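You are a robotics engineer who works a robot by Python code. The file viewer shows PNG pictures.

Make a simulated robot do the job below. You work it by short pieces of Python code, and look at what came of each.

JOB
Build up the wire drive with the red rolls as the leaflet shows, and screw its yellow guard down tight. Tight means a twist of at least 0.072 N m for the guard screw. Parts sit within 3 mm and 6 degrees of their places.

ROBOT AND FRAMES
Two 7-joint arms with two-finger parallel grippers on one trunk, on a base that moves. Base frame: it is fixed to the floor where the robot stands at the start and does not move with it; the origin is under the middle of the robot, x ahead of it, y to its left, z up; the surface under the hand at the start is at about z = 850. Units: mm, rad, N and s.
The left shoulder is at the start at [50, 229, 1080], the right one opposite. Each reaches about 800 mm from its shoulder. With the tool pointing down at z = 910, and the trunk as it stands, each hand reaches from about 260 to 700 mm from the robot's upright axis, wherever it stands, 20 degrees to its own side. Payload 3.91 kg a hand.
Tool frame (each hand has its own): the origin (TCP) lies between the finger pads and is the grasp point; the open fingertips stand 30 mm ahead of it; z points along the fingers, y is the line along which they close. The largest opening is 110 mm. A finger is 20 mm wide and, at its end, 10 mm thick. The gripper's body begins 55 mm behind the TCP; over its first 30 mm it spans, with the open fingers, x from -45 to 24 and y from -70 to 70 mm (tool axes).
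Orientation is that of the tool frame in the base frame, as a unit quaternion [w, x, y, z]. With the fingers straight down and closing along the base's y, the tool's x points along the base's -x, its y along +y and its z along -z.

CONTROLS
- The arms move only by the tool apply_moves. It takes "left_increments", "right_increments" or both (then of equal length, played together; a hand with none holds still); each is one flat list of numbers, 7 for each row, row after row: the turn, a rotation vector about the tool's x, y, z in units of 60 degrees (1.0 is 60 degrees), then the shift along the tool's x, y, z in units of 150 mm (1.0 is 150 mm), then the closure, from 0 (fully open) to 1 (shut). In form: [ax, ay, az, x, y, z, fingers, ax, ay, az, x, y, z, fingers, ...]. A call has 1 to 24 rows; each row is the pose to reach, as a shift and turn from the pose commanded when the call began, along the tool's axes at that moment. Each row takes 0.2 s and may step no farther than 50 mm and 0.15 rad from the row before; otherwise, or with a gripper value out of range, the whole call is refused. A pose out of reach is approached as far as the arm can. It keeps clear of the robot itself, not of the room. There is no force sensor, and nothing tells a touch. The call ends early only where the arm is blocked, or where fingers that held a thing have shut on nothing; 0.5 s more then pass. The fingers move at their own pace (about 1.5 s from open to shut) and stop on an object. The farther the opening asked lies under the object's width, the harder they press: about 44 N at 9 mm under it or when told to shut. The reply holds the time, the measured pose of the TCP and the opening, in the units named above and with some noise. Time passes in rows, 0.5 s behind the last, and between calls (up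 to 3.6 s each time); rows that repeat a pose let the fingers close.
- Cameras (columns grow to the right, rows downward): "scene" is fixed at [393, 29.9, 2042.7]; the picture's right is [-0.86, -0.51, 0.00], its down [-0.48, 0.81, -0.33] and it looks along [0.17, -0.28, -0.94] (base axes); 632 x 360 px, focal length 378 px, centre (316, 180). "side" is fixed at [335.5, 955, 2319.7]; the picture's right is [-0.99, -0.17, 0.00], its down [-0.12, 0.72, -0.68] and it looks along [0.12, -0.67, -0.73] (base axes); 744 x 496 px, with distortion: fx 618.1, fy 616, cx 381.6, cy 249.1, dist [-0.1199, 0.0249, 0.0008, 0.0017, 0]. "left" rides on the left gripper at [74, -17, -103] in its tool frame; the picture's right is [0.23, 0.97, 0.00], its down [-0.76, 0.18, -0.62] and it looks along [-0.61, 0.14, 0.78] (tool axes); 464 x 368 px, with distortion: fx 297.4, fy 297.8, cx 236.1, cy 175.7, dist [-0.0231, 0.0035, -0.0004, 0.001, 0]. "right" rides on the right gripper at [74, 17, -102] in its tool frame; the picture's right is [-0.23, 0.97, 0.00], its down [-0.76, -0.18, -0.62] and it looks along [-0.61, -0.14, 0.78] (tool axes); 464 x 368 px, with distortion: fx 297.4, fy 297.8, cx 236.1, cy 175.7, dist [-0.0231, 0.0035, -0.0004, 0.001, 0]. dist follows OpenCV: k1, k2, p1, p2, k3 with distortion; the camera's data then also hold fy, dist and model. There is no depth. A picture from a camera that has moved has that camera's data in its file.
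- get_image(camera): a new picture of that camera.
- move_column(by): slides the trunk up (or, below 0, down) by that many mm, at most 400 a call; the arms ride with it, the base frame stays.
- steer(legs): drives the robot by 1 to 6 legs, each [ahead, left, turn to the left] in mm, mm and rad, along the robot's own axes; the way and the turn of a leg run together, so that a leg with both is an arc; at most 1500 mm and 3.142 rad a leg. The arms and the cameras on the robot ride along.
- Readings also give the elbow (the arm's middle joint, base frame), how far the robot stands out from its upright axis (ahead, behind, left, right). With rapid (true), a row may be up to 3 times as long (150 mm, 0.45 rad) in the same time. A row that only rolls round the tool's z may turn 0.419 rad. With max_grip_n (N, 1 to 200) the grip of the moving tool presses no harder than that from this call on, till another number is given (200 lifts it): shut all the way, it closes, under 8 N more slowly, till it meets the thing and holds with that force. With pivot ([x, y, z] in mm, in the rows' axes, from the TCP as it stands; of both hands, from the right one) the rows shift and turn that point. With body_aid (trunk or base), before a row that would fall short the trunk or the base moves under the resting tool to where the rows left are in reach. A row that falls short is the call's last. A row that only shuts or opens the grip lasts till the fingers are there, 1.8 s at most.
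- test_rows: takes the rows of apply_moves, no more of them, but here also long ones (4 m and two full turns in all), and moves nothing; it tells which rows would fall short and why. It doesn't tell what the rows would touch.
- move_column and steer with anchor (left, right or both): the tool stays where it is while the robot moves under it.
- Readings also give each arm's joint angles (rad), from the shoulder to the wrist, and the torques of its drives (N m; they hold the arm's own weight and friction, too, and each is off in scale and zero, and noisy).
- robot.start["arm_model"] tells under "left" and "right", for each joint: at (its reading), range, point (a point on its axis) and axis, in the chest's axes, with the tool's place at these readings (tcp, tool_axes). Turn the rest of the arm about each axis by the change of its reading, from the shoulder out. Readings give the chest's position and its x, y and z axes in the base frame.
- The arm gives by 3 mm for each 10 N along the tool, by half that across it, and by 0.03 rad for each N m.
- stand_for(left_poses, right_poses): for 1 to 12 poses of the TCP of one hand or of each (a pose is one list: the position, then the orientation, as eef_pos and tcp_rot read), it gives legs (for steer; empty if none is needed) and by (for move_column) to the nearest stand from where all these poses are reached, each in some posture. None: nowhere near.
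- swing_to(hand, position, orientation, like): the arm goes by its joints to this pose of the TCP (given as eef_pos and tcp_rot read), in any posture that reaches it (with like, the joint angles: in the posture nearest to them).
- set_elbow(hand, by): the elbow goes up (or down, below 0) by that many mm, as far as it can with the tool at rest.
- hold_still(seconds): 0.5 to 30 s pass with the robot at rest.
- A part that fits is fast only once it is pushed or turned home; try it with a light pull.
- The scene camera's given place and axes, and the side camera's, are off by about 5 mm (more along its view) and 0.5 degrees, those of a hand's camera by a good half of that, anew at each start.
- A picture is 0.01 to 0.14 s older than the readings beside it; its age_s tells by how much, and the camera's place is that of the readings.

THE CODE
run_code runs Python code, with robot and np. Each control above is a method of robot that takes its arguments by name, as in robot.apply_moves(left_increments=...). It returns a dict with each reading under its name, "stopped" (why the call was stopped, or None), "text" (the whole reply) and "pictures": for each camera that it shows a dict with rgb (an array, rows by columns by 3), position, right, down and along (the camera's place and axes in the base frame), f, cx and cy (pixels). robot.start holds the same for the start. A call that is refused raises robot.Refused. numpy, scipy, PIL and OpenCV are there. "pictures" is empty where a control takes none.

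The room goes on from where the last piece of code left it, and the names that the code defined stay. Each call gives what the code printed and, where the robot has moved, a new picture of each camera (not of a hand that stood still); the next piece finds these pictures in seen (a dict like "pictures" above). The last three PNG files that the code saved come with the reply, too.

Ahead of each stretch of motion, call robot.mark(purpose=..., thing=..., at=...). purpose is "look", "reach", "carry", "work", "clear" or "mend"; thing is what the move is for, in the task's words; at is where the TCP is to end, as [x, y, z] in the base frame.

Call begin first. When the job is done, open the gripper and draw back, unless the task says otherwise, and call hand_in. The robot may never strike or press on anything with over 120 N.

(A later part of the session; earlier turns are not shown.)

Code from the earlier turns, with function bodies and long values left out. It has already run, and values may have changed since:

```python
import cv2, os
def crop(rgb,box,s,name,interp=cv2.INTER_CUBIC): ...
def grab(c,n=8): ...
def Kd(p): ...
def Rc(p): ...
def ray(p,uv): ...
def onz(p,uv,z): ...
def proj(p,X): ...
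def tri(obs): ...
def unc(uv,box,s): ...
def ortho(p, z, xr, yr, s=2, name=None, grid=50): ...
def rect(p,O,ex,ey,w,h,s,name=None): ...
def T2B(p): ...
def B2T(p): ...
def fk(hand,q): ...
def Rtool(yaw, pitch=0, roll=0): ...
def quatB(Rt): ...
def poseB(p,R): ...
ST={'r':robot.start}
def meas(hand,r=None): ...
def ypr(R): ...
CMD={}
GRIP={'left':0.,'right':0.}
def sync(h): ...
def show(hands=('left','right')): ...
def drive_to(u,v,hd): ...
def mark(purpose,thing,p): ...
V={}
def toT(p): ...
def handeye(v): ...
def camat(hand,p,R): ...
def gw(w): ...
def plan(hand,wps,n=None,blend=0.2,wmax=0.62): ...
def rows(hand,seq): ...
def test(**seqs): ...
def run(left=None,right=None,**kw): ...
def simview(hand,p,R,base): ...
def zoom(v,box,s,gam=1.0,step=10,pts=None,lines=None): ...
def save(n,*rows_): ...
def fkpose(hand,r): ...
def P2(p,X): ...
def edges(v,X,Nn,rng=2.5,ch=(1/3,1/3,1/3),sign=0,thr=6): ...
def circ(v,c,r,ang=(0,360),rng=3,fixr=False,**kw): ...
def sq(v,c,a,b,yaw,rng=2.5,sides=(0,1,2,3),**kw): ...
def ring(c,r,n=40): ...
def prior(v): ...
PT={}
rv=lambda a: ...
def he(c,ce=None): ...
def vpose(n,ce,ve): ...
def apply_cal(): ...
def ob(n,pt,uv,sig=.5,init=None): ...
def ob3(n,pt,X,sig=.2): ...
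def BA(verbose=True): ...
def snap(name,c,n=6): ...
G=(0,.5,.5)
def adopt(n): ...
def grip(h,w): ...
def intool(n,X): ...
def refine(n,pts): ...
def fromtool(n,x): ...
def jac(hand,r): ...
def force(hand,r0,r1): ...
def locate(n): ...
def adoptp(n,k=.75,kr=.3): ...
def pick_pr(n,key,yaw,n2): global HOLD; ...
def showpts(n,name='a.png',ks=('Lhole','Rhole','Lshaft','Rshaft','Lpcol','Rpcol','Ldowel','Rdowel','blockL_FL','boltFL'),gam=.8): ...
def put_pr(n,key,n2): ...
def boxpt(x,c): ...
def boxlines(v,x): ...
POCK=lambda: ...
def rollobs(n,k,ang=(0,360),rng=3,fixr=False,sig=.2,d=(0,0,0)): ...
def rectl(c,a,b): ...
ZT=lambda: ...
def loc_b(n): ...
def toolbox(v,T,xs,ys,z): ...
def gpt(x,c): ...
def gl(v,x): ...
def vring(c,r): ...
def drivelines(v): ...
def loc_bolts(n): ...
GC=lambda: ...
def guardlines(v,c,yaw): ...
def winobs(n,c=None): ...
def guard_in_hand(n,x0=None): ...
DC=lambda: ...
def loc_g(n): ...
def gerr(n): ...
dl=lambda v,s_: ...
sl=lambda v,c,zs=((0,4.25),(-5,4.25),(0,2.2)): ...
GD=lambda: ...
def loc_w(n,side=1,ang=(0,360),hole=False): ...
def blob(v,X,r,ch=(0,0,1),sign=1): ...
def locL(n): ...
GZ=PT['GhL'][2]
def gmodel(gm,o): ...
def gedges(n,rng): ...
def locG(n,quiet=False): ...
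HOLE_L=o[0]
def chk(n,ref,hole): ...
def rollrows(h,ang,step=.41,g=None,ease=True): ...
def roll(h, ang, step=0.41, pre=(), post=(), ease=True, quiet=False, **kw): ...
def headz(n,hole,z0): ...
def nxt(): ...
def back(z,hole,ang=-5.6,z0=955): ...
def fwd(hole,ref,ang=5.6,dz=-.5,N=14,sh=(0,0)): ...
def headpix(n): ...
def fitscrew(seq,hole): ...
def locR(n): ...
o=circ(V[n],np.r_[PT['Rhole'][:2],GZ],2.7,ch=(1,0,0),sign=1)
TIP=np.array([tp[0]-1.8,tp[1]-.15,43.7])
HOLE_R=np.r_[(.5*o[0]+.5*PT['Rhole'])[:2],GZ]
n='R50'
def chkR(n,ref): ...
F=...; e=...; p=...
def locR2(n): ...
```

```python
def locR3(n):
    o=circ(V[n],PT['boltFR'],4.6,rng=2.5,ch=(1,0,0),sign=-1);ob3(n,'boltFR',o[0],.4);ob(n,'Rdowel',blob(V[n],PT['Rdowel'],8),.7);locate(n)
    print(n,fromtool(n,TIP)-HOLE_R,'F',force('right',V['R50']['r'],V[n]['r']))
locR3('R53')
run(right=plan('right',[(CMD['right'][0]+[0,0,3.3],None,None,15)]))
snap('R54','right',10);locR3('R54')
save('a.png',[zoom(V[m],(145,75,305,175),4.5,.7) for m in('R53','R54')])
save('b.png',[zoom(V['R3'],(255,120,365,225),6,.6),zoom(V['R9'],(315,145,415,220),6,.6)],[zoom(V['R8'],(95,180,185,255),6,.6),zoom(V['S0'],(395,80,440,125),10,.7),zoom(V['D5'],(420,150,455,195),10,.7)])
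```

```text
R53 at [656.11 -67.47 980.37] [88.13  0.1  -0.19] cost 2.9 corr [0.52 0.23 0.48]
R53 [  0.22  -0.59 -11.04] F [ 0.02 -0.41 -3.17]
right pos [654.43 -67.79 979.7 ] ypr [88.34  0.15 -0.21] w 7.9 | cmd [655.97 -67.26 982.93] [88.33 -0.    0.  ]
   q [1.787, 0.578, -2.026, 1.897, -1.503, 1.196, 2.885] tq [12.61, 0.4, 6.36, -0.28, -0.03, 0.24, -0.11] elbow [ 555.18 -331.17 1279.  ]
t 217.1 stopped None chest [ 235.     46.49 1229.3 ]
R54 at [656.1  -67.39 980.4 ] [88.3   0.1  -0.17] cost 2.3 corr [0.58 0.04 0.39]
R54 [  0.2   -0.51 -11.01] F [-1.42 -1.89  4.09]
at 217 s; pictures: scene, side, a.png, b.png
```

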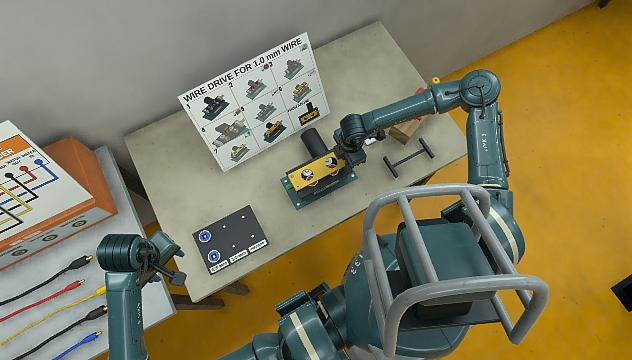

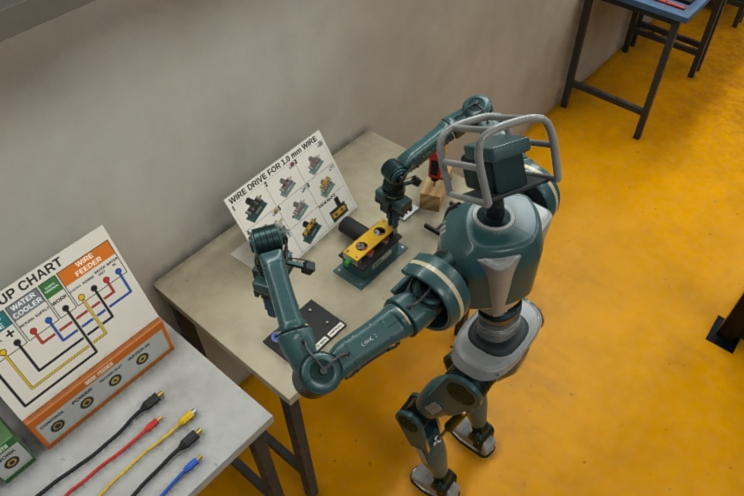

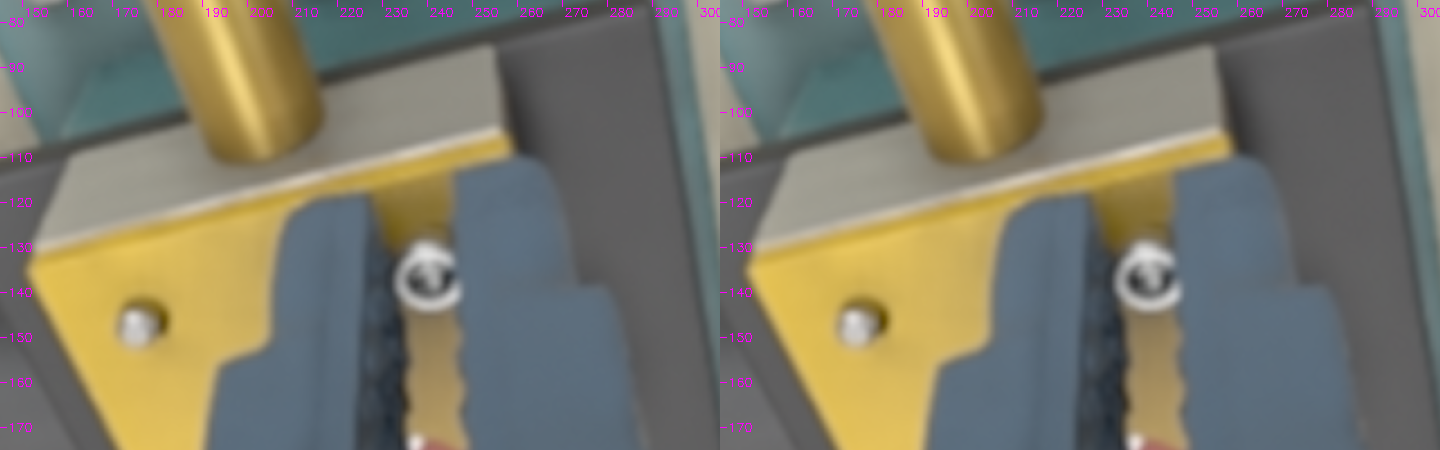

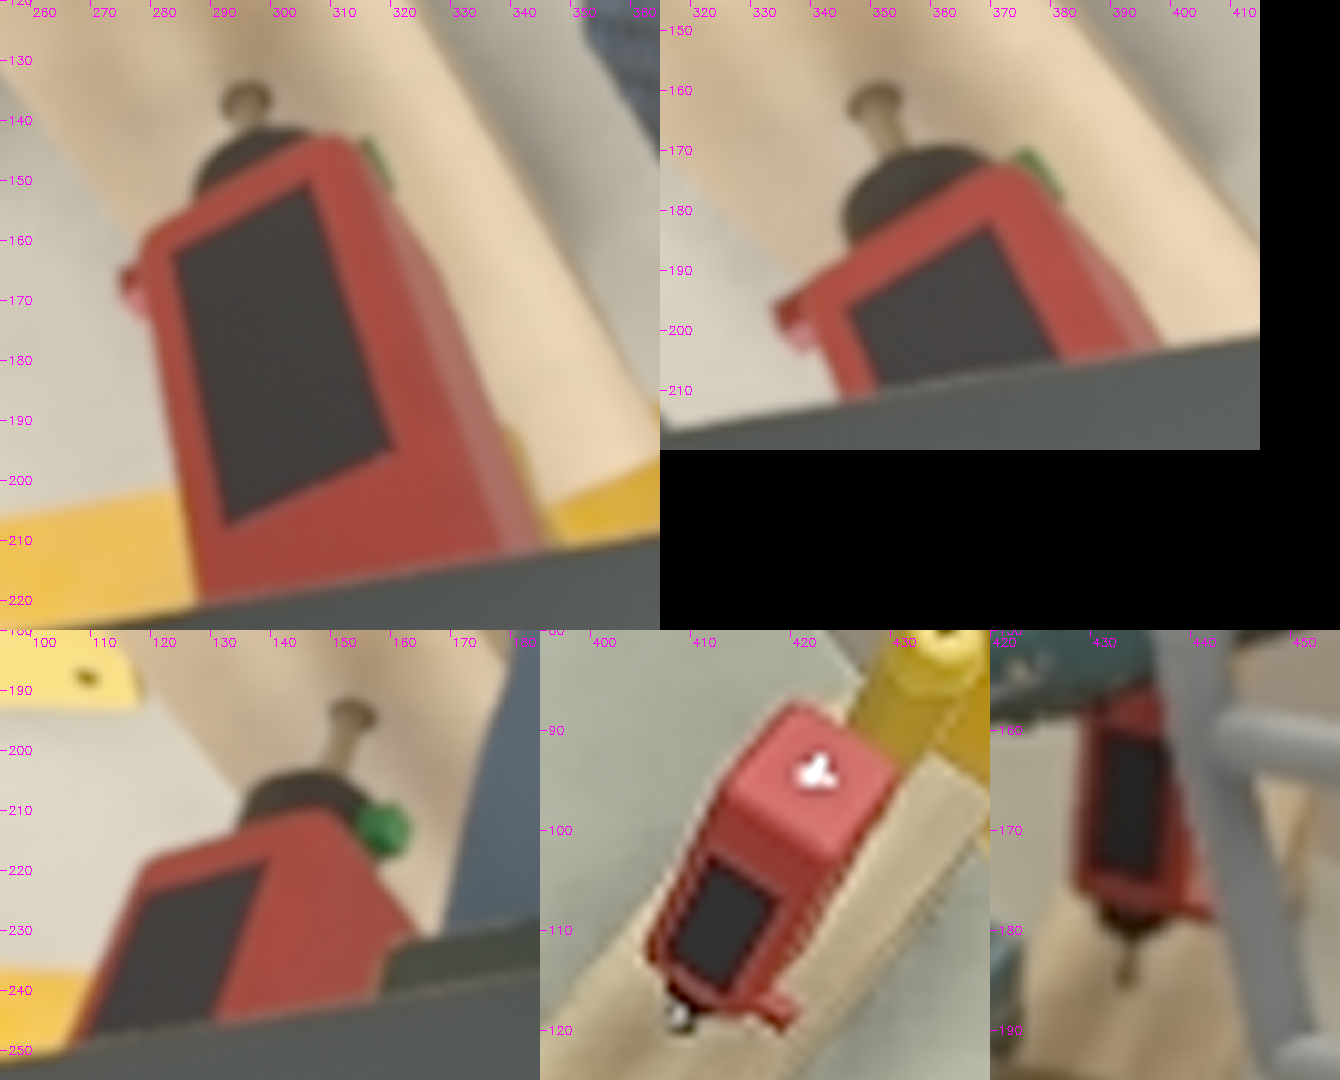

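```python
for nm,o in dict(padBL=[('R3',(283.7,162.3)),('R9',(346,196.5)),('R8',(120.3,224))],padBR=[('R3',(306.5,149.7)),('R9',(370,182)),('R8',(140,217.8))],padTL=[('R3',(292.5,208)),('R4',(71.5,98))],padTR=[('R3',(321,195)),('R4',(91.5,94.5))],green=[('R8',(160.3,214)),('R4',(126,82.3)),('R9',(379,173.5))],red=[('R3',(276,168)),('R9',(335,200)),('S0',(420,118.3))],hole=[('R3',(296,137)),('R9',(350.7,162.2)),('R8',(153.8,194.3)),('R4',(121.8,74.8))]).items(): print(nm,*tri([(V[m],u) for m,u in o]))
print(PT['redtop'])
def simL(p,R):
    c=camat('left',p,R);im=np.ascontiguousarray(V['L1']['rgb'].astype(np.uint8))
    for h in(HOLE_L,HOLE_R): cv2.polylines(im,[P2(c,[h,h+[0,0,60]]).astype(np.int32)],False,(255,0,0),2)
    cv2.polylines(im,[P2(c,rectl(GD(),58,190)).astype(np.int32)],True,(0,255,0))
    print(c['position'],[round(np.linalg.norm(c['position']-h)) for h in(HOLE_L,HOLE_R)],'fingers',[(np.array(p)+R@[0,s_*60,30]).round() for s_ in(1,-1)]);return im
cand=[((555,30,1040),Rtool(-20,35)),((550,70,1035),Rtool(-35,38)),((560,20,1030),Rtool(-10,40)),((560,130,1030),Rtool(-45,40))]
ims=[simL(p,R) for p,R in cand];save('a.png',ims[:2],ims[2:])
for p,R in cand: test(left=plan('left',[(p,R,110,200)]))
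```

```text
padBL [ 672.21 -319.65  980.17] [array([0.2, 0.4]), array([-0. , -0.2]), array([-0.2, -0.2])]
padBR [ 695.31 -308.27  981.83] [array([0.1, 0.1]), array([-0.2, -0.3]), array([-0. ,  0.2])]
padTL [ 671.57 -318.54 1043.65] [array([ 0.1, -0.3]), array([-0.2,  0.2])]
padTR [ 695.21 -309.17 1043.94] [array([ 0.1, -0.3]), array([-0.1,  0.1])]
green [ 709.93 -325.04  958.84] [array([ 0.6, -0.5]), array([-0.2, -0.4]), array([-0.,  1.])]
red [ 663.74 -342.26  959.88] [array([0.7, 1.3]), array([1.2, 0.1]), array([-0.2,  0.8])]
hole [ 692.47 -332.95  918.99] [array([0.1, 0.2]), array([-0.1,  0.1]), array([ 0.1, -0. ]), array([-0. , -0.1])]
[ 691.3  -332.61 1076.02]
[ 436.15   54.36 1082.05] [292, 285] fingers [array([ 592.,   80., 1015.]), array([ 551.,  -32., 1015.])]
[ 439.84  125.46 1070.71] [281, 315] fingers [array([ 600.,  109., 1011.]), array([ 531.,   10., 1011.])]
[ 435.57   23.91 1061.43] [291, 264] fingers [array([ 589.,   76., 1007.]), array([ 569.,  -42., 1007.])]
[ 460.31  204.57 1061.43] [277, 354] fingers [array([ 616.,  159., 1007.]), array([ 531.,   74., 1007.])]
left 14 rows: left hand would fall short: row 8, 9 (row 8: joint 4 at its end (1 is at the shoulder); short by 10.0 mm and 0.017 rad; another posture of the arm reaches the last pose; with body_aid the robot looks for a place from which the rows are in reach)
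left 13 rows: left hand would fall short: row 7, 8, 9, 10, 11, 12, 13 (row 7: joint 4 at its end (1 is at the shoulder); short by 19.0 mm and 0.052 rad; another posture of the arm reaches the last pose; with body_aid the robot looks for a place from which the rows are in reach)
left 14 rows: left hand would fall short: row 8, 9, 10, 11 (row 8: joint 4 at its end (1 is at the shoulder); short by 40.0 mm and 0.07 rad; another posture of the arm reaches the last pose; with body_aid the robot looks for a place from which the rows are in reach)
left 13 rows: left hand would fall short: row 8, 9, 10, 11, 12, 13 (row 8: joint 4 at its end (1 is at the shoulder); short by 30.0 mm and 0.105 rad; the last pose is in reach with the trunk moved by 50.0 mm; with body_aid the robot looks for a place from which the rows are in reach)
at 217 s; pictures: scene, side, a.png
```

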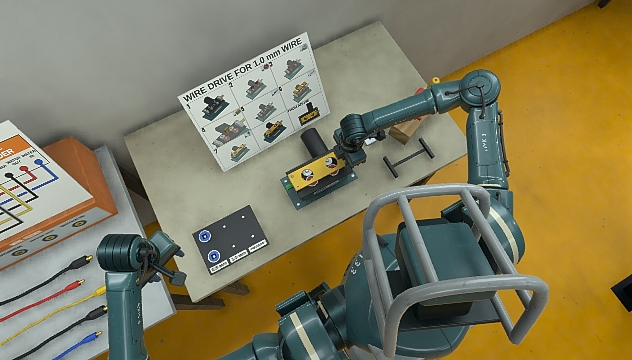

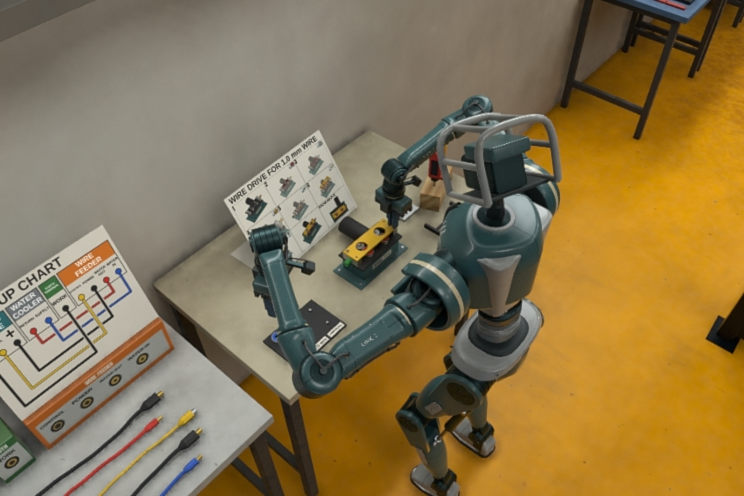

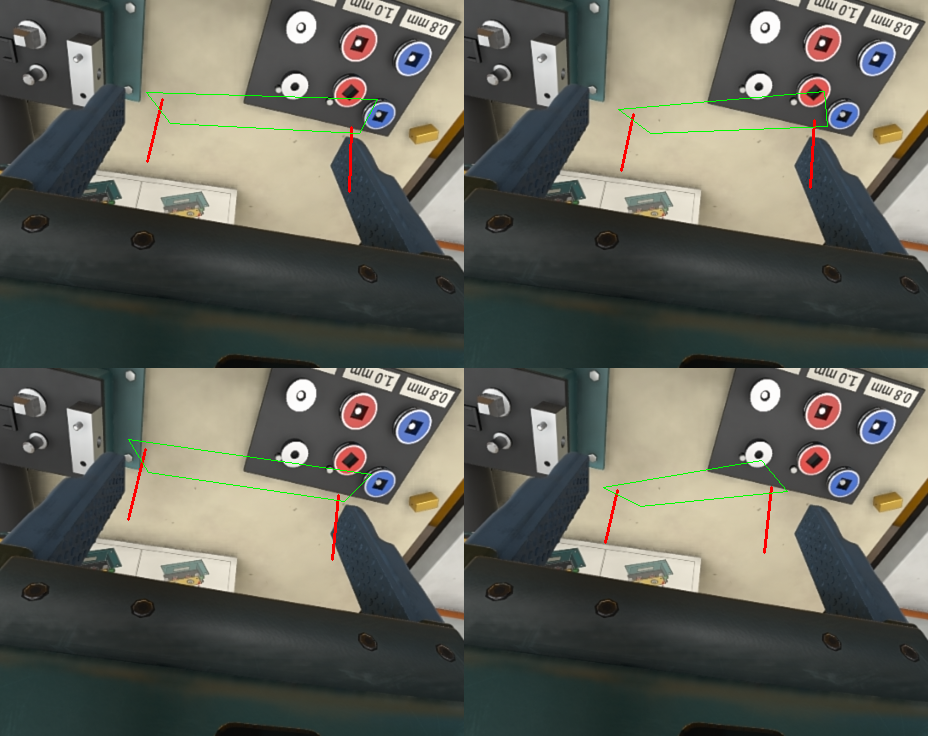

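```python
p=CMD['right'][0].copy();p[2]=980.5
mark('clear','second guard screw',p+[0,0,30])
run(right=[(p,CMD['right'][1],GRIP['right']),(p,CMD['right'][1],gw(19))])
snap('R55','right',12);locR3('R55')
t=np.array([691.5,-332.7,1036]);YD=-157.5
mark('reach','red screwdriver',t)
l=plan('right',[(p+[0,0,25],Rtool(-263),None,70),((665,-130,1100),Rtool(-230),45,170),((688,-300,1145),Rtool(-172),62,170),(t+[0,0,90],Rtool(YD),None,100)],wmax=.72)
test(right=l);run(right=l)
n='R56';snap(n,'right',10)
def drvlines(v,c,yaw,hw=20):
    M=rv([0,0,yaw]);return [P2(v,[np.r_[c[:2],z]+M@q for q in rectl((0,0,0),2*hw,2*hw)]) for z in(1076,968)]+[P2(v,ring((692.5,-333,919),4))]
save('a.png',zoom(V[n],(130,0,370,200),5,.8,lines=drvlines(V[n],t,YD),pts=[P2(V[n],PT['redtop'])[0]]))
```

```text
right pos [654.61 -67.91 979.9 ] ypr [88.34  0.09 -0.31] w 19.1 | cmd [655.97 -67.26 980.5 ] [88.33 -0.    0.  ]
   q [1.787, 0.576, -2.025, 1.895, -1.503, 1.196, 2.883] tq [11.82, -0.06, 5.67, -0.44, -0.08, -0.13, -0.11] elbow [ 555.18 -331.17 1279.  ]
t 217.8 stopped None chest [ 234.69   46.43 1229.5 ]
R55 at [656.18 -67.46 980.63] [88.32  0.07 -0.23] cost 2.0 corr [ 0.42 -0.06  0.33]
R55 [  0.32  -0.6  -10.78] F [-0.43 -0.33  0.73]
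right 17 rows: every row is in reach
right pos [ 689.6  -332.88 1124.6 ] ypr [-157.56   -0.35    0.09] w 63.1 | cmd [ 691.5 -332.7 1126. ] [-157.5   -0.     0. ]
   q [1.967, 1.183, -1.812, 1.676, -1.414, 1.677, 0.106] tq [9.57, -2.6, 6.32, -0.38, -0.15, -0.24, -0.05] elbow [ 421.32 -459.26 1277.7 ]
t 221.6 stopped None chest [ 235.09   47.13 1231.1 ]
at 222 s; pictures: scene, right, side, a.png
```

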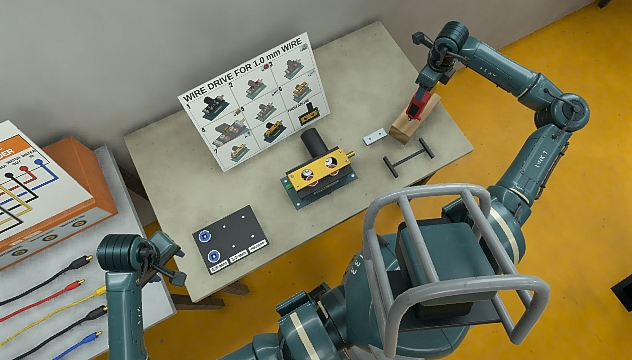

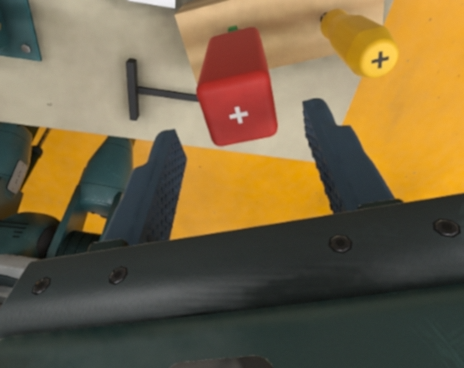

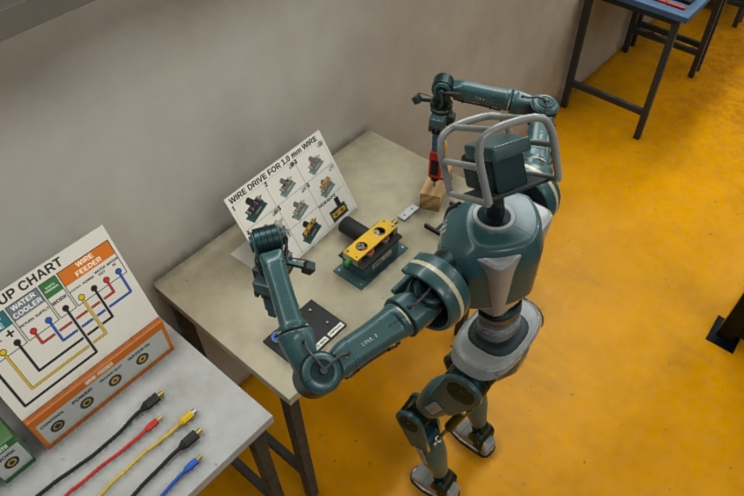

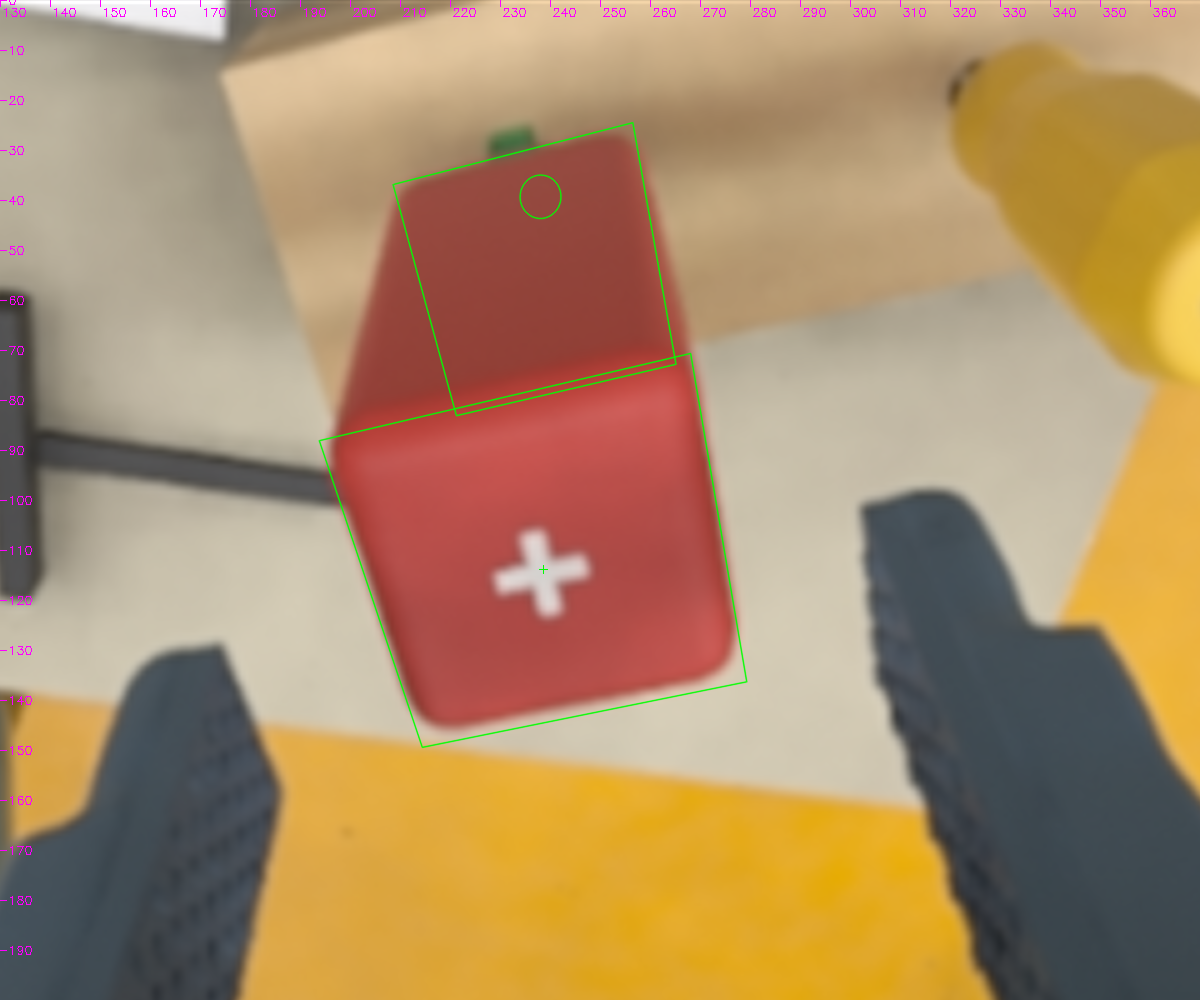

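```python
n='R56';ob(n,'redtop',(238.2,114.7),.25);ob(n,'yeltop',(380.3,60),.5);BA(['redtop','yeltop']);adoptp(n,.7)
Rg=Rtool(YD);tg=np.r_[PT['redtop'][:2]+[.3,-.1],1032]
run(right=plan('right',[(tg+[0,0,60],Rg,54,90),(tg,None,None,70)]))
n='R57';snap(n,'right',10)
run(right=grip('right',0),max_grip_n=45)
n='R58';snap(n,'right',10);snap('S7','scene');snap('D7','side')
RACK_CMD=CMD['right'];print(force('right',V['R57']['r'],V['R58']['r']))
save('a.png',[zoom(V[m],(130,20,370,240),3,.7) for m in('R57','R58')])
```

```text
cost 178.1 dof 485 bad {}
left [ 0.22 -0.47 -0.81 -0.12 -0.    0.36] [0.22 0.17 0.36 0.05 0.08 0.04]
right [ 2.29 -1.52 -0.96  0.03  0.18 -0.19] [0.22 0.17 0.37 0.05 0.06 0.05]
scene [-2.79 -2.22 -7.15  0.03 -0.32  0.04] [3.55 3.35 1.89 0.15 0.18 0.08]
side [-3.58 -4.23  2.61 -0.23 -0.09  0.  ] [4.66 3.75 5.3  0.14 0.18 0.09]
finger [ 9.7  29.98  0.89]
redtop [ 691.14 -332.39 1076.42] [0.55 0.51 1.07]
yeltop [ 725.74 -412.98 1047.27] [0.56 1.2  1.98]
right pos [ 691.74 -332.77 1033.8 ] ypr [-157.56    0.13   -0.22] w 55.0 | cmd [ 691.44 -332.49 1032.  ] [-157.5   -0.     0. ]
   q [1.817, 1.194, -1.908, 1.7, -1.489, 1.454, 0.112] tq [9.45, -2.06, 6.17, -0.62, -0.15, -0.23, -0.13] elbow [ 421.58 -457.94 1258.2 ]
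t 223.7 stopped None chest [ 235.22   47.09 1231.1 ]
right pos [ 691.79 -332.86 1033.9 ] ypr [-157.56    0.01   -0.11] w 41.7 | cmd [ 691.44 -332.49 1032.  ] [-157.5   -0.     0. ]
   q [1.817, 1.194, -1.908, 1.702, -1.491, 1.454, 0.112] tq [9.44, -1.57, 6.13, -0.27, -0.09, -0.17, -0.1] elbow [ 421.58 -457.94 1258.2 ]
t 224.8 stopped None chest [ 235.17   47.18 1231.1 ]
[-0.69 -0.04  0.24]
at 225 s; pictures: scene, right, side, a.png
```

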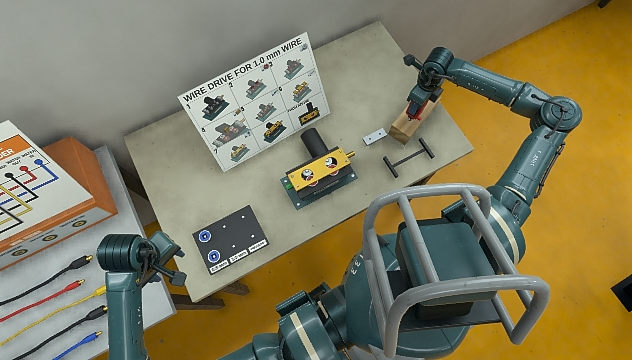

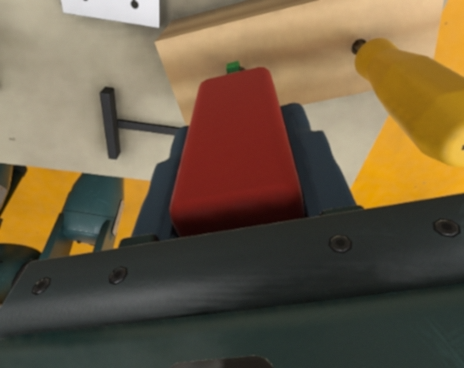

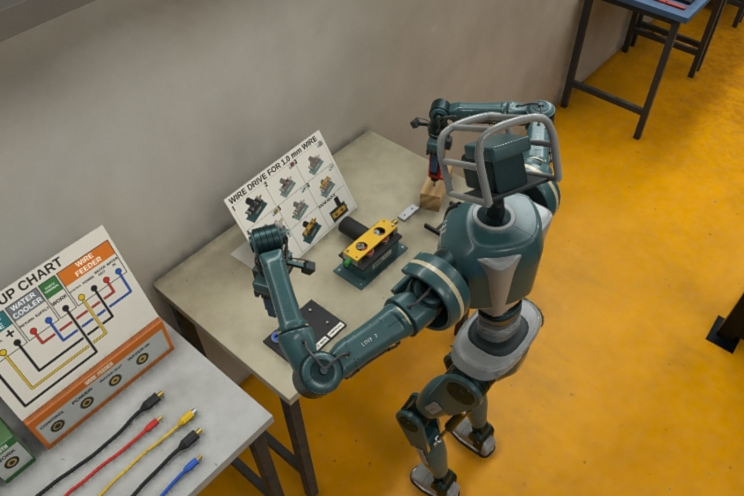

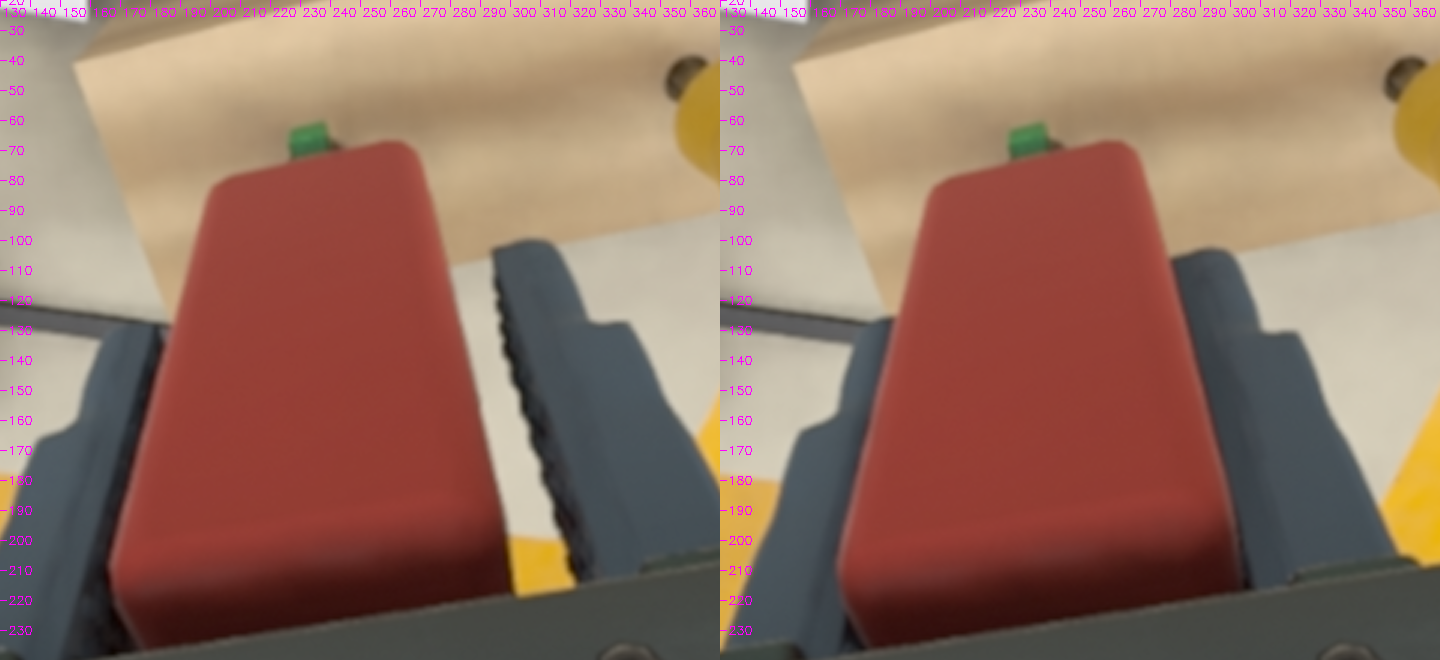

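```python
p=CMD['right'][0]
mark('carry','red screwdriver',np.r_[PT['Rhole'][:2],1130])
run(right=plan('right',[(p+[0,0,88],None,None,70)]))
n='R59';snap(n,'right',16);snap('S8','scene',12);snap('D8','side',12);print(force('right',V['R58']['r'],V[n]['r']))
save('a.png',[zoom(V[n],(205,25,275,95),8,.7),zoom(V['S8'],(395,75,440,130),10,.8),zoom(V['D8'],(415,140,460,195),10,.8)])
```

```text
right pos [ 693.08 -331.51 1120.  ] ypr [-157.56    0.02   -0.23] w 41.7 | cmd [ 691.44 -332.49 1120.  ] [-157.5   -0.     0. ]
   q [1.99, 1.173, -1.854, 1.669, -1.398, 1.66, 0.106] tq [10.67, -3.76, 7.12, -1.12, -0.18, -0.16, -0.12] elbow [ 421.84 -457.21 1284.  ]
t 227.1 stopped None chest [ 233.81   46.14 1228.6 ]
[1.04 0.61 3.22]
at 227 s; pictures: scene, right, side, a.png
```

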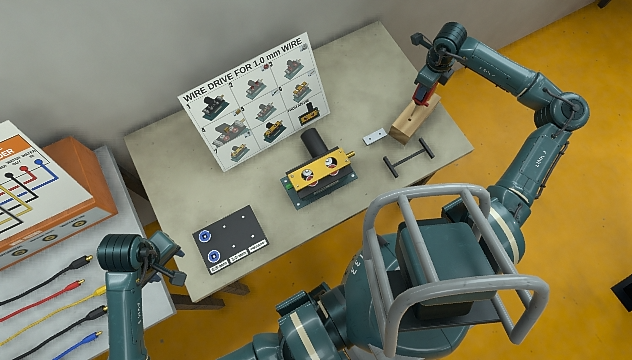

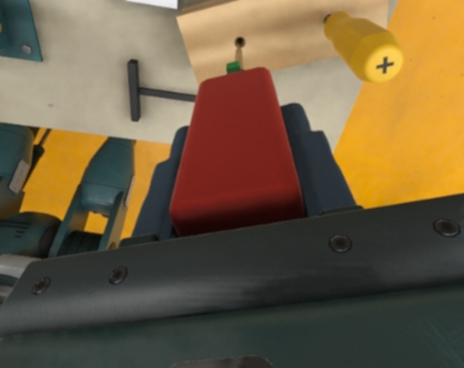

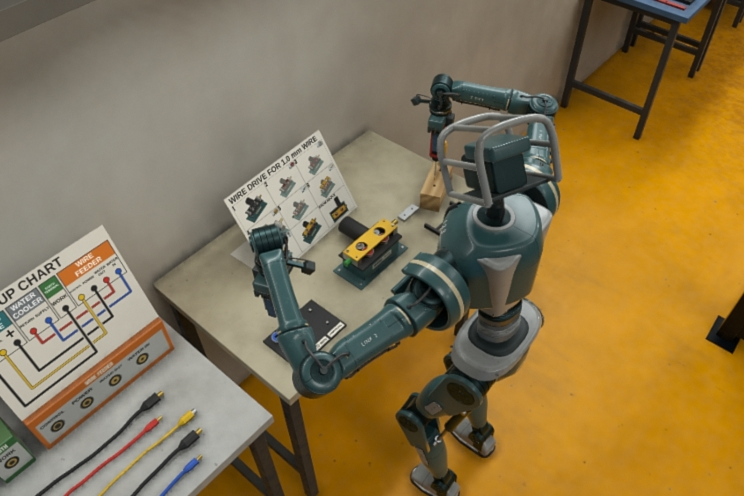

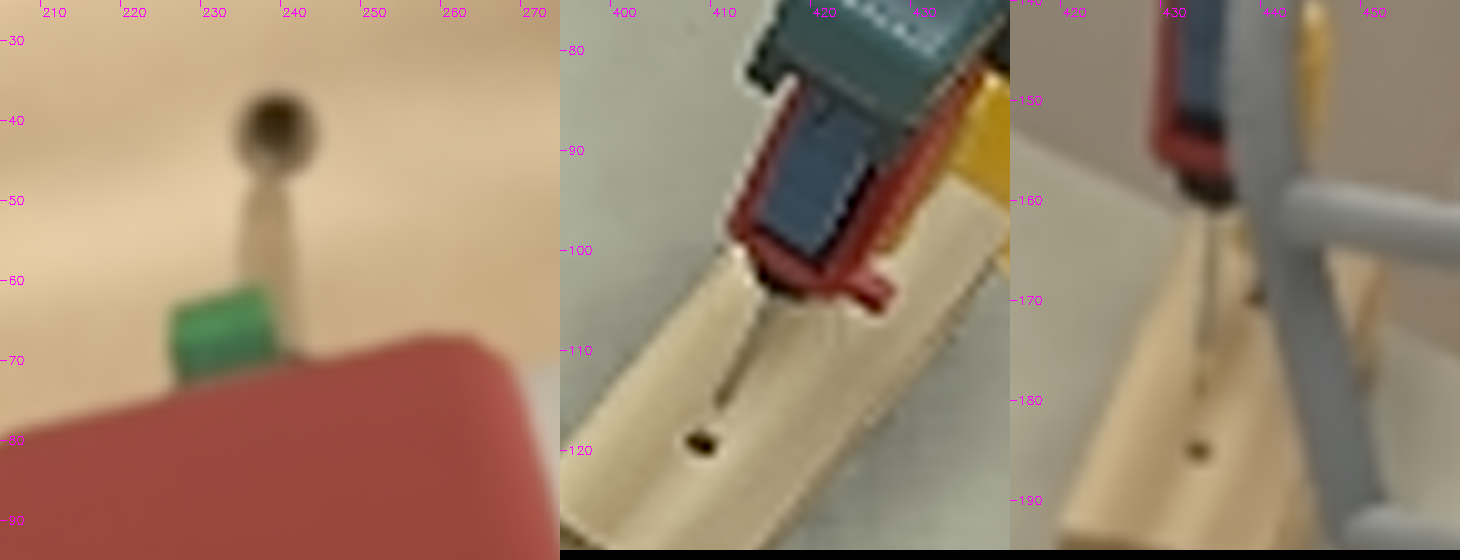

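```python
n='R59'
for m,uv in [('R3',(296,137)),('R9',(350.7,162.2)),('R8',(153.8,194.3)),('R4',(121.8,74.8)),('R59',(239.6,41.8)),('S8',(409.2,119.3)),('D8',(433.8,185.1))]: ob(m,'rackhole',uv,.4)
BA(['rackhole','redtop']);c0=camat('right',(0,0,0),np.eye(3))
X,e=tri([(V[n],(238.3,47.5)),(V['S8'],(410.8,116.3)),(V['D8'],(434.2,180.3))]);print(intool(n,X),e)
print('at pick',intool('R58',PT['rackhole']),intool('R58',PT['redtop']))
for z in(174,178,182): print(onz(c0,(238.3,47.5),z))
BIT=np.array([.8,0,179.]);Rg=Rtool(YD)
SR=np.r_[PT['Rhole'][:2],956.3];SL=np.r_[PT['Lhole'][:2],951.7]
adoptp(n,.6);p=CMD['right'][0];tg=SR+[0,0,24]-Rg@BIT
mark('carry','red screwdriver',SR-Rg@BIT)
l=plan('right',[(p+[0,12,45],None,None,110),(tg+[3,-22,16],Rg,None,170),(tg,None,None,70)])
test(right=l);run(right=l)
n='R60';snap(n,'right',16);snap('S9','scene',12);snap('D9','side',12)
save('a.png',[zoom(V[n],(210,20,270,80),9,.8,pts=[P2(V[n],SR)[0]])]+[zoom(V[m],tuple(np.r_[P2(V[m],SR)[0]-[20,45],P2(V[m],SR)[0]+[25,10]].astype(int)),10,.8,pts=P2(V[m],[SR,fromtool(n,BIT),fromtool(n,(0,0,110))])) for m in('S9','D9')])
showpts(n,'b.png',ks=('boltFR','boltFL','plateFR','plateFL','Rdowel','rR','rL','hA'))
```

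```text
cost 179.4 dof 496 bad {}
left [ 0.21 -0.47 -0.82 -0.12 -0.    0.36] [0.22 0.17 0.36 0.05 0.08 0.04]
right [ 2.27 -1.52 -1.    0.04  0.17 -0.2 ] [0.21 0.17 0.37 0.05 0.06 0.05]
scene [-2.87 -2.46 -7.21  0.02 -0.32  0.04] [3.55 3.31 1.88 0.15 0.18 0.08]
side [-3.62 -3.93  2.35 -0.22 -0.09  0.01] [4.64 3.63 5.27 0.14 0.18 0.09]
finger [ 9.7  29.98  0.9 ]
rackhole [ 692.28 -332.3   919.68] [0.31 0.51 0.85]
redtop [ 691.05 -332.37 1076.32] [0.54 0.5  1.06]
[ -0.06   0.22 178.11] [array([0.5, 0.7]), array([-0.2, -0. ]), array([-0.1,  0. ])]
at pick [  0.25  -0.43 113.47] [ -1.01  -1.26 -43.17]
[  1.75   0.14 174.  ]
[  0.68  -0.09 178.  ]
[ -0.4   -0.31 182.  ]
right 13 rows: every row is in reach
right pos [ 656.15  -68.74 1160.3 ] ypr [-157.1     0.11    0.12] w 41.7 | cmd [ 655.37  -67.78 1159.3 ] [-157.5   -0.     0. ]
   q [2.018, 0.62, -1.74, 1.836, -1.197, 1.571, 0.803] tq [12.13, 0.23, 6.85, -2.03, -0.16, -0.2, -0.07] elbow [ 530.01 -340.88 1344.7 ]
t 230.0 stopped None chest [ 234.73   47.15 1230.5 ]
at 230 s; pictures: scene, right, side, a.png, b.png
```

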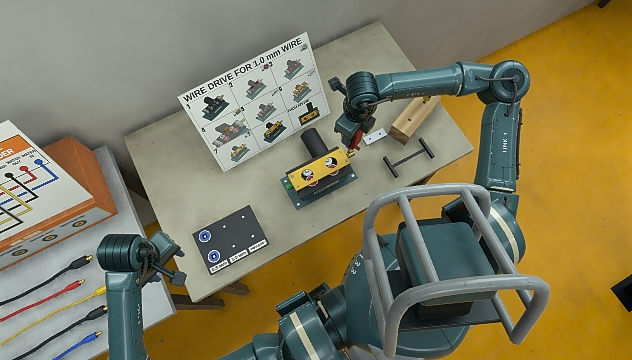

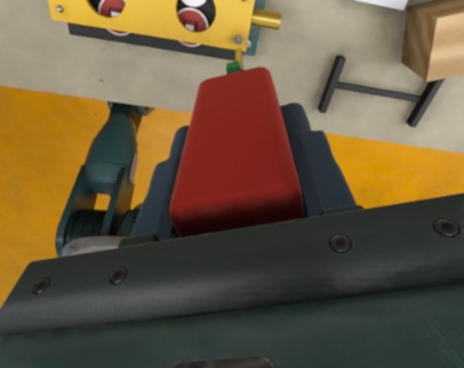

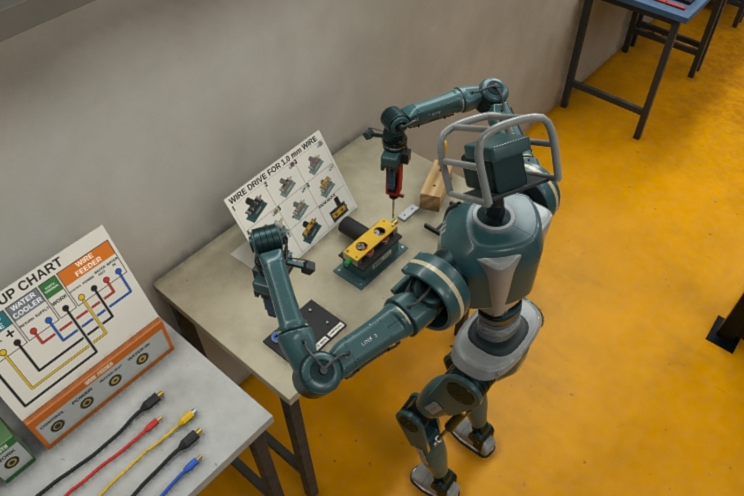

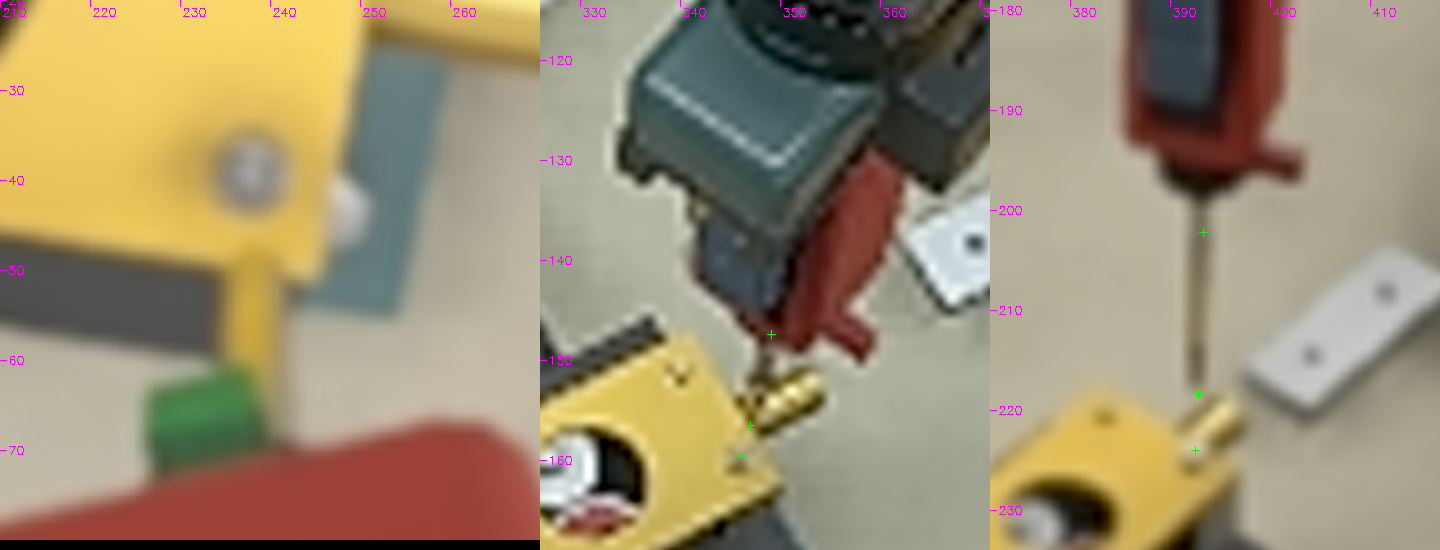

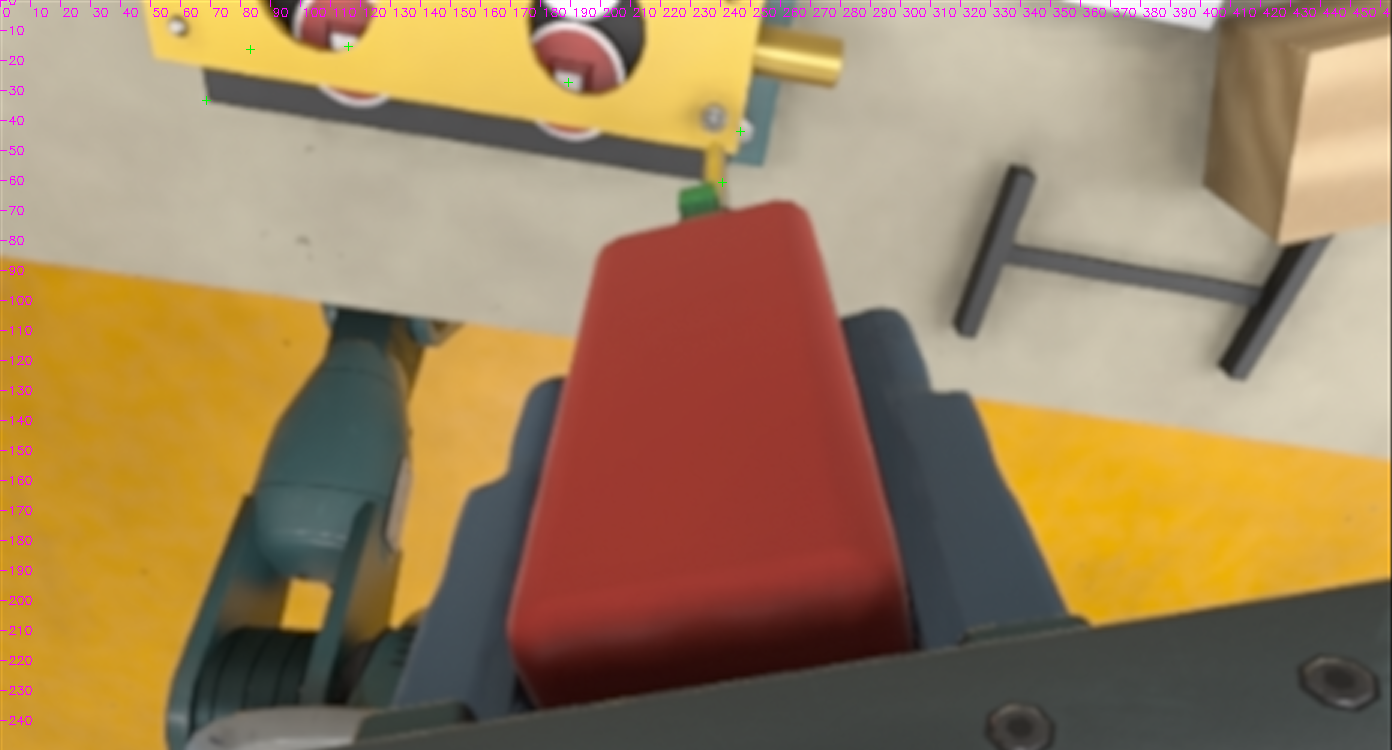

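```python
snap('R61','right');snap('S10','side');snap('D10','scene')
save('a.png',[zoom(V['R61'],(0,0,464,368),2,step=50)],)
save('b.png',[zoom(V['R61'],(200,5,280,85),9,step=10,pts=[P2(V['R60'],SR)[0]])])
print(P2(V['S10'],SR),P2(V['D10'],SR))
u=P2(V['S10'],SR)[0];d=P2(V['D10'],SR)[0]
save('c.png',[zoom(V['S10'],(u[0]-70,u[1]-110,u[0]+70,u[1]+70),4,step=20),zoom(V['D10'],(d[0]-80,d[1]-90,d[0]+80,d[1]+90),4,step=20)])
```

```text
[[392.49 224.02]] [[346.1  159.59]]
at 230 s; pictures: a.png, b.png, c.png
```

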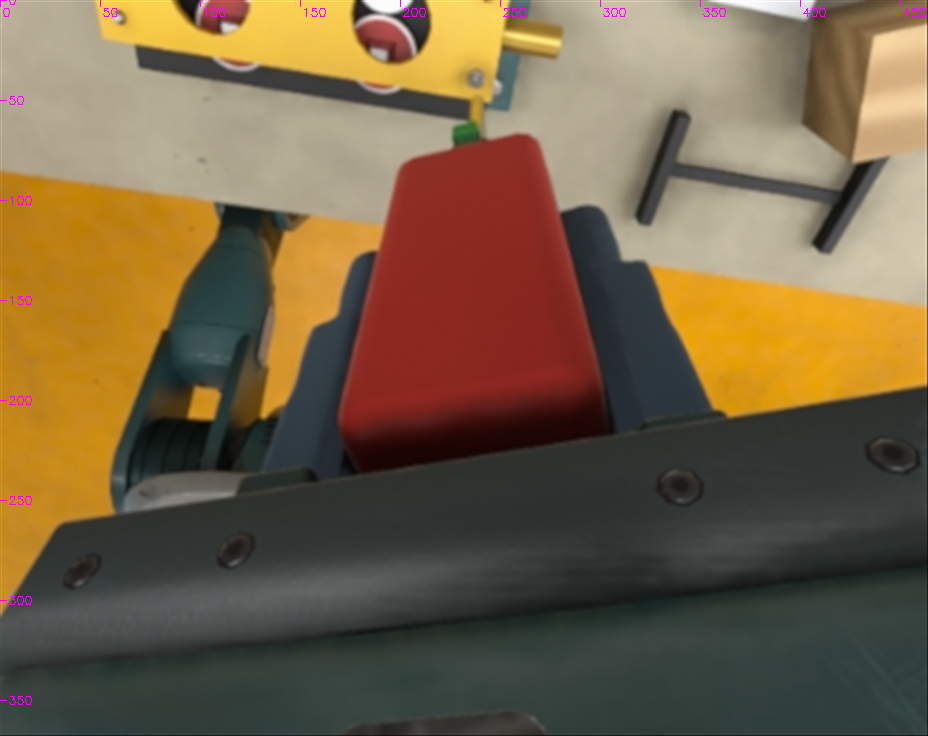

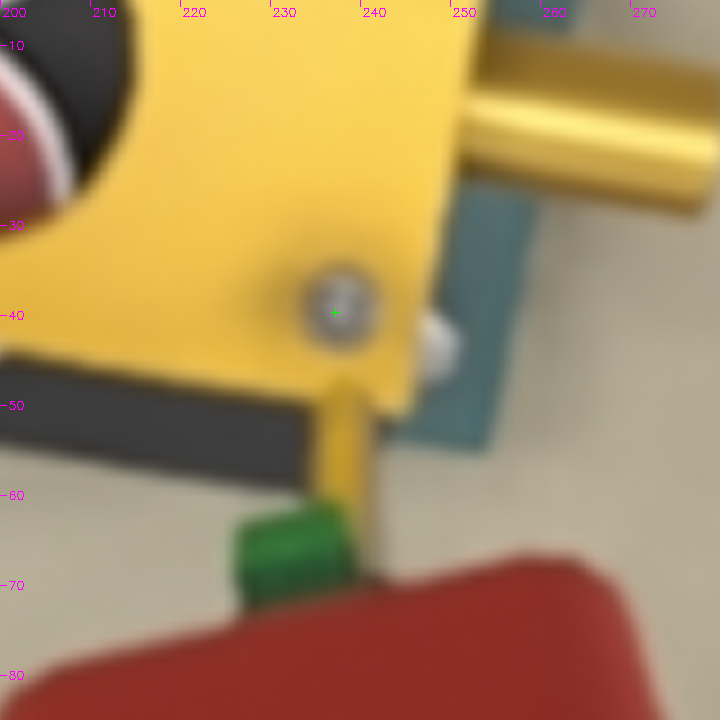

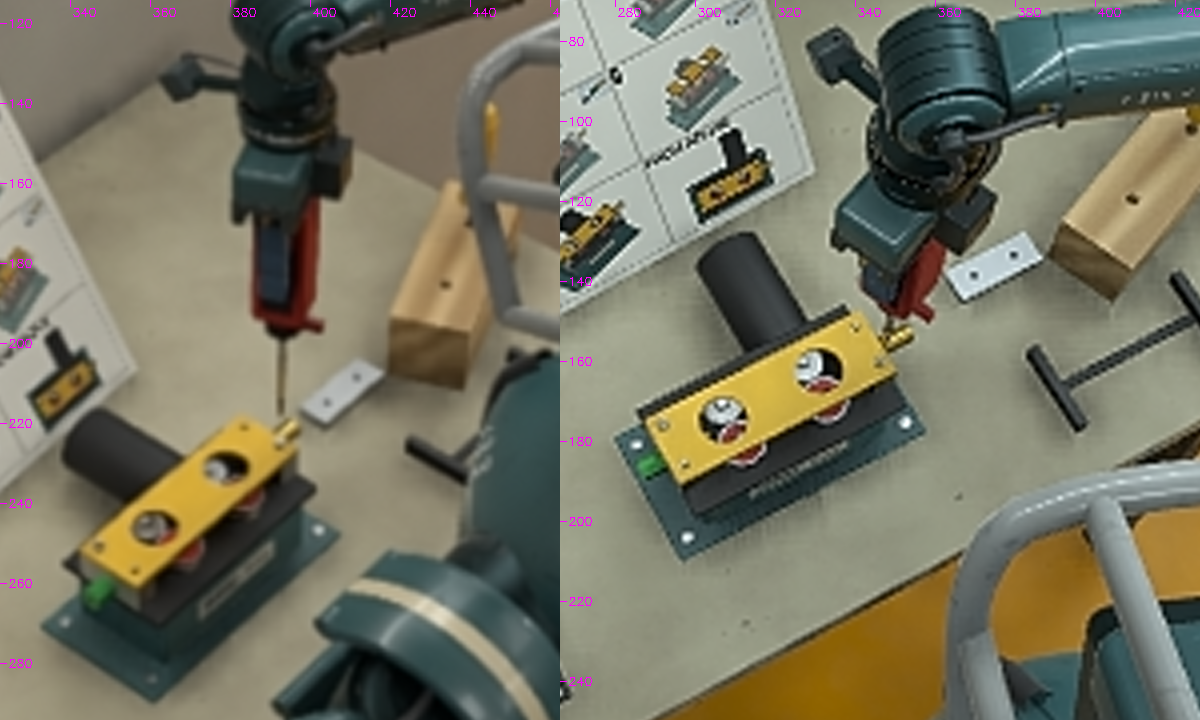

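```python
print(intool('R60',SR))
mark('reach','front right guard screw, with the cordless driver',[655.4,-67.8,1136])
l=plan('right',[([655.37,-67.78,1136.5],None,None,40)])
r=run(right=l)
snap('R62','right');snap('S11','side')
print(V['R62'].keys())
try: print(force('right',V['R60']['r'],ST['r']))
except Exception as e: print(e)
save('b.png',[zoom(V['R62'],(200,5,280,85),9,step=10,pts=[P2(V['R62'],SR)[0]]),zoom(V['S11'],(372,194,412,234),18,step=10,pts=[P2(V['S11'],SR)[0]])])
```

```text
[  1.25  -0.91 203.03]
right pos [ 653.97  -68.99 1137.2 ] ypr [-157.1     0.11    0.01] w 41.7 | cmd [ 655.37  -67.78 1136.5 ] [-157.5   -0.     0. ]
   q [1.981, 0.628, -1.759, 1.868, -1.237, 1.532, 0.82] tq [12.45, 0.51, 6.62, -1.88, -0.18, -0.22, -0.07] elbow [ 529.83 -342.73 1333.4 ]
t 231.3 stopped None chest [ 234.64   47.09 1230.5 ]
dict_keys(['position', 'right', 'down', 'along', 'f', 'cx', 'cy', 'fy', 'dist', 'model', 'age_s', 'rgb', 'cam', 'tcp', 'w', 'cmd', 'r', 'raw', 'prior', 'T'])
[ 0.07 -0.23  0.22]
at 231 s; pictures: scene, right, side, b.png
```

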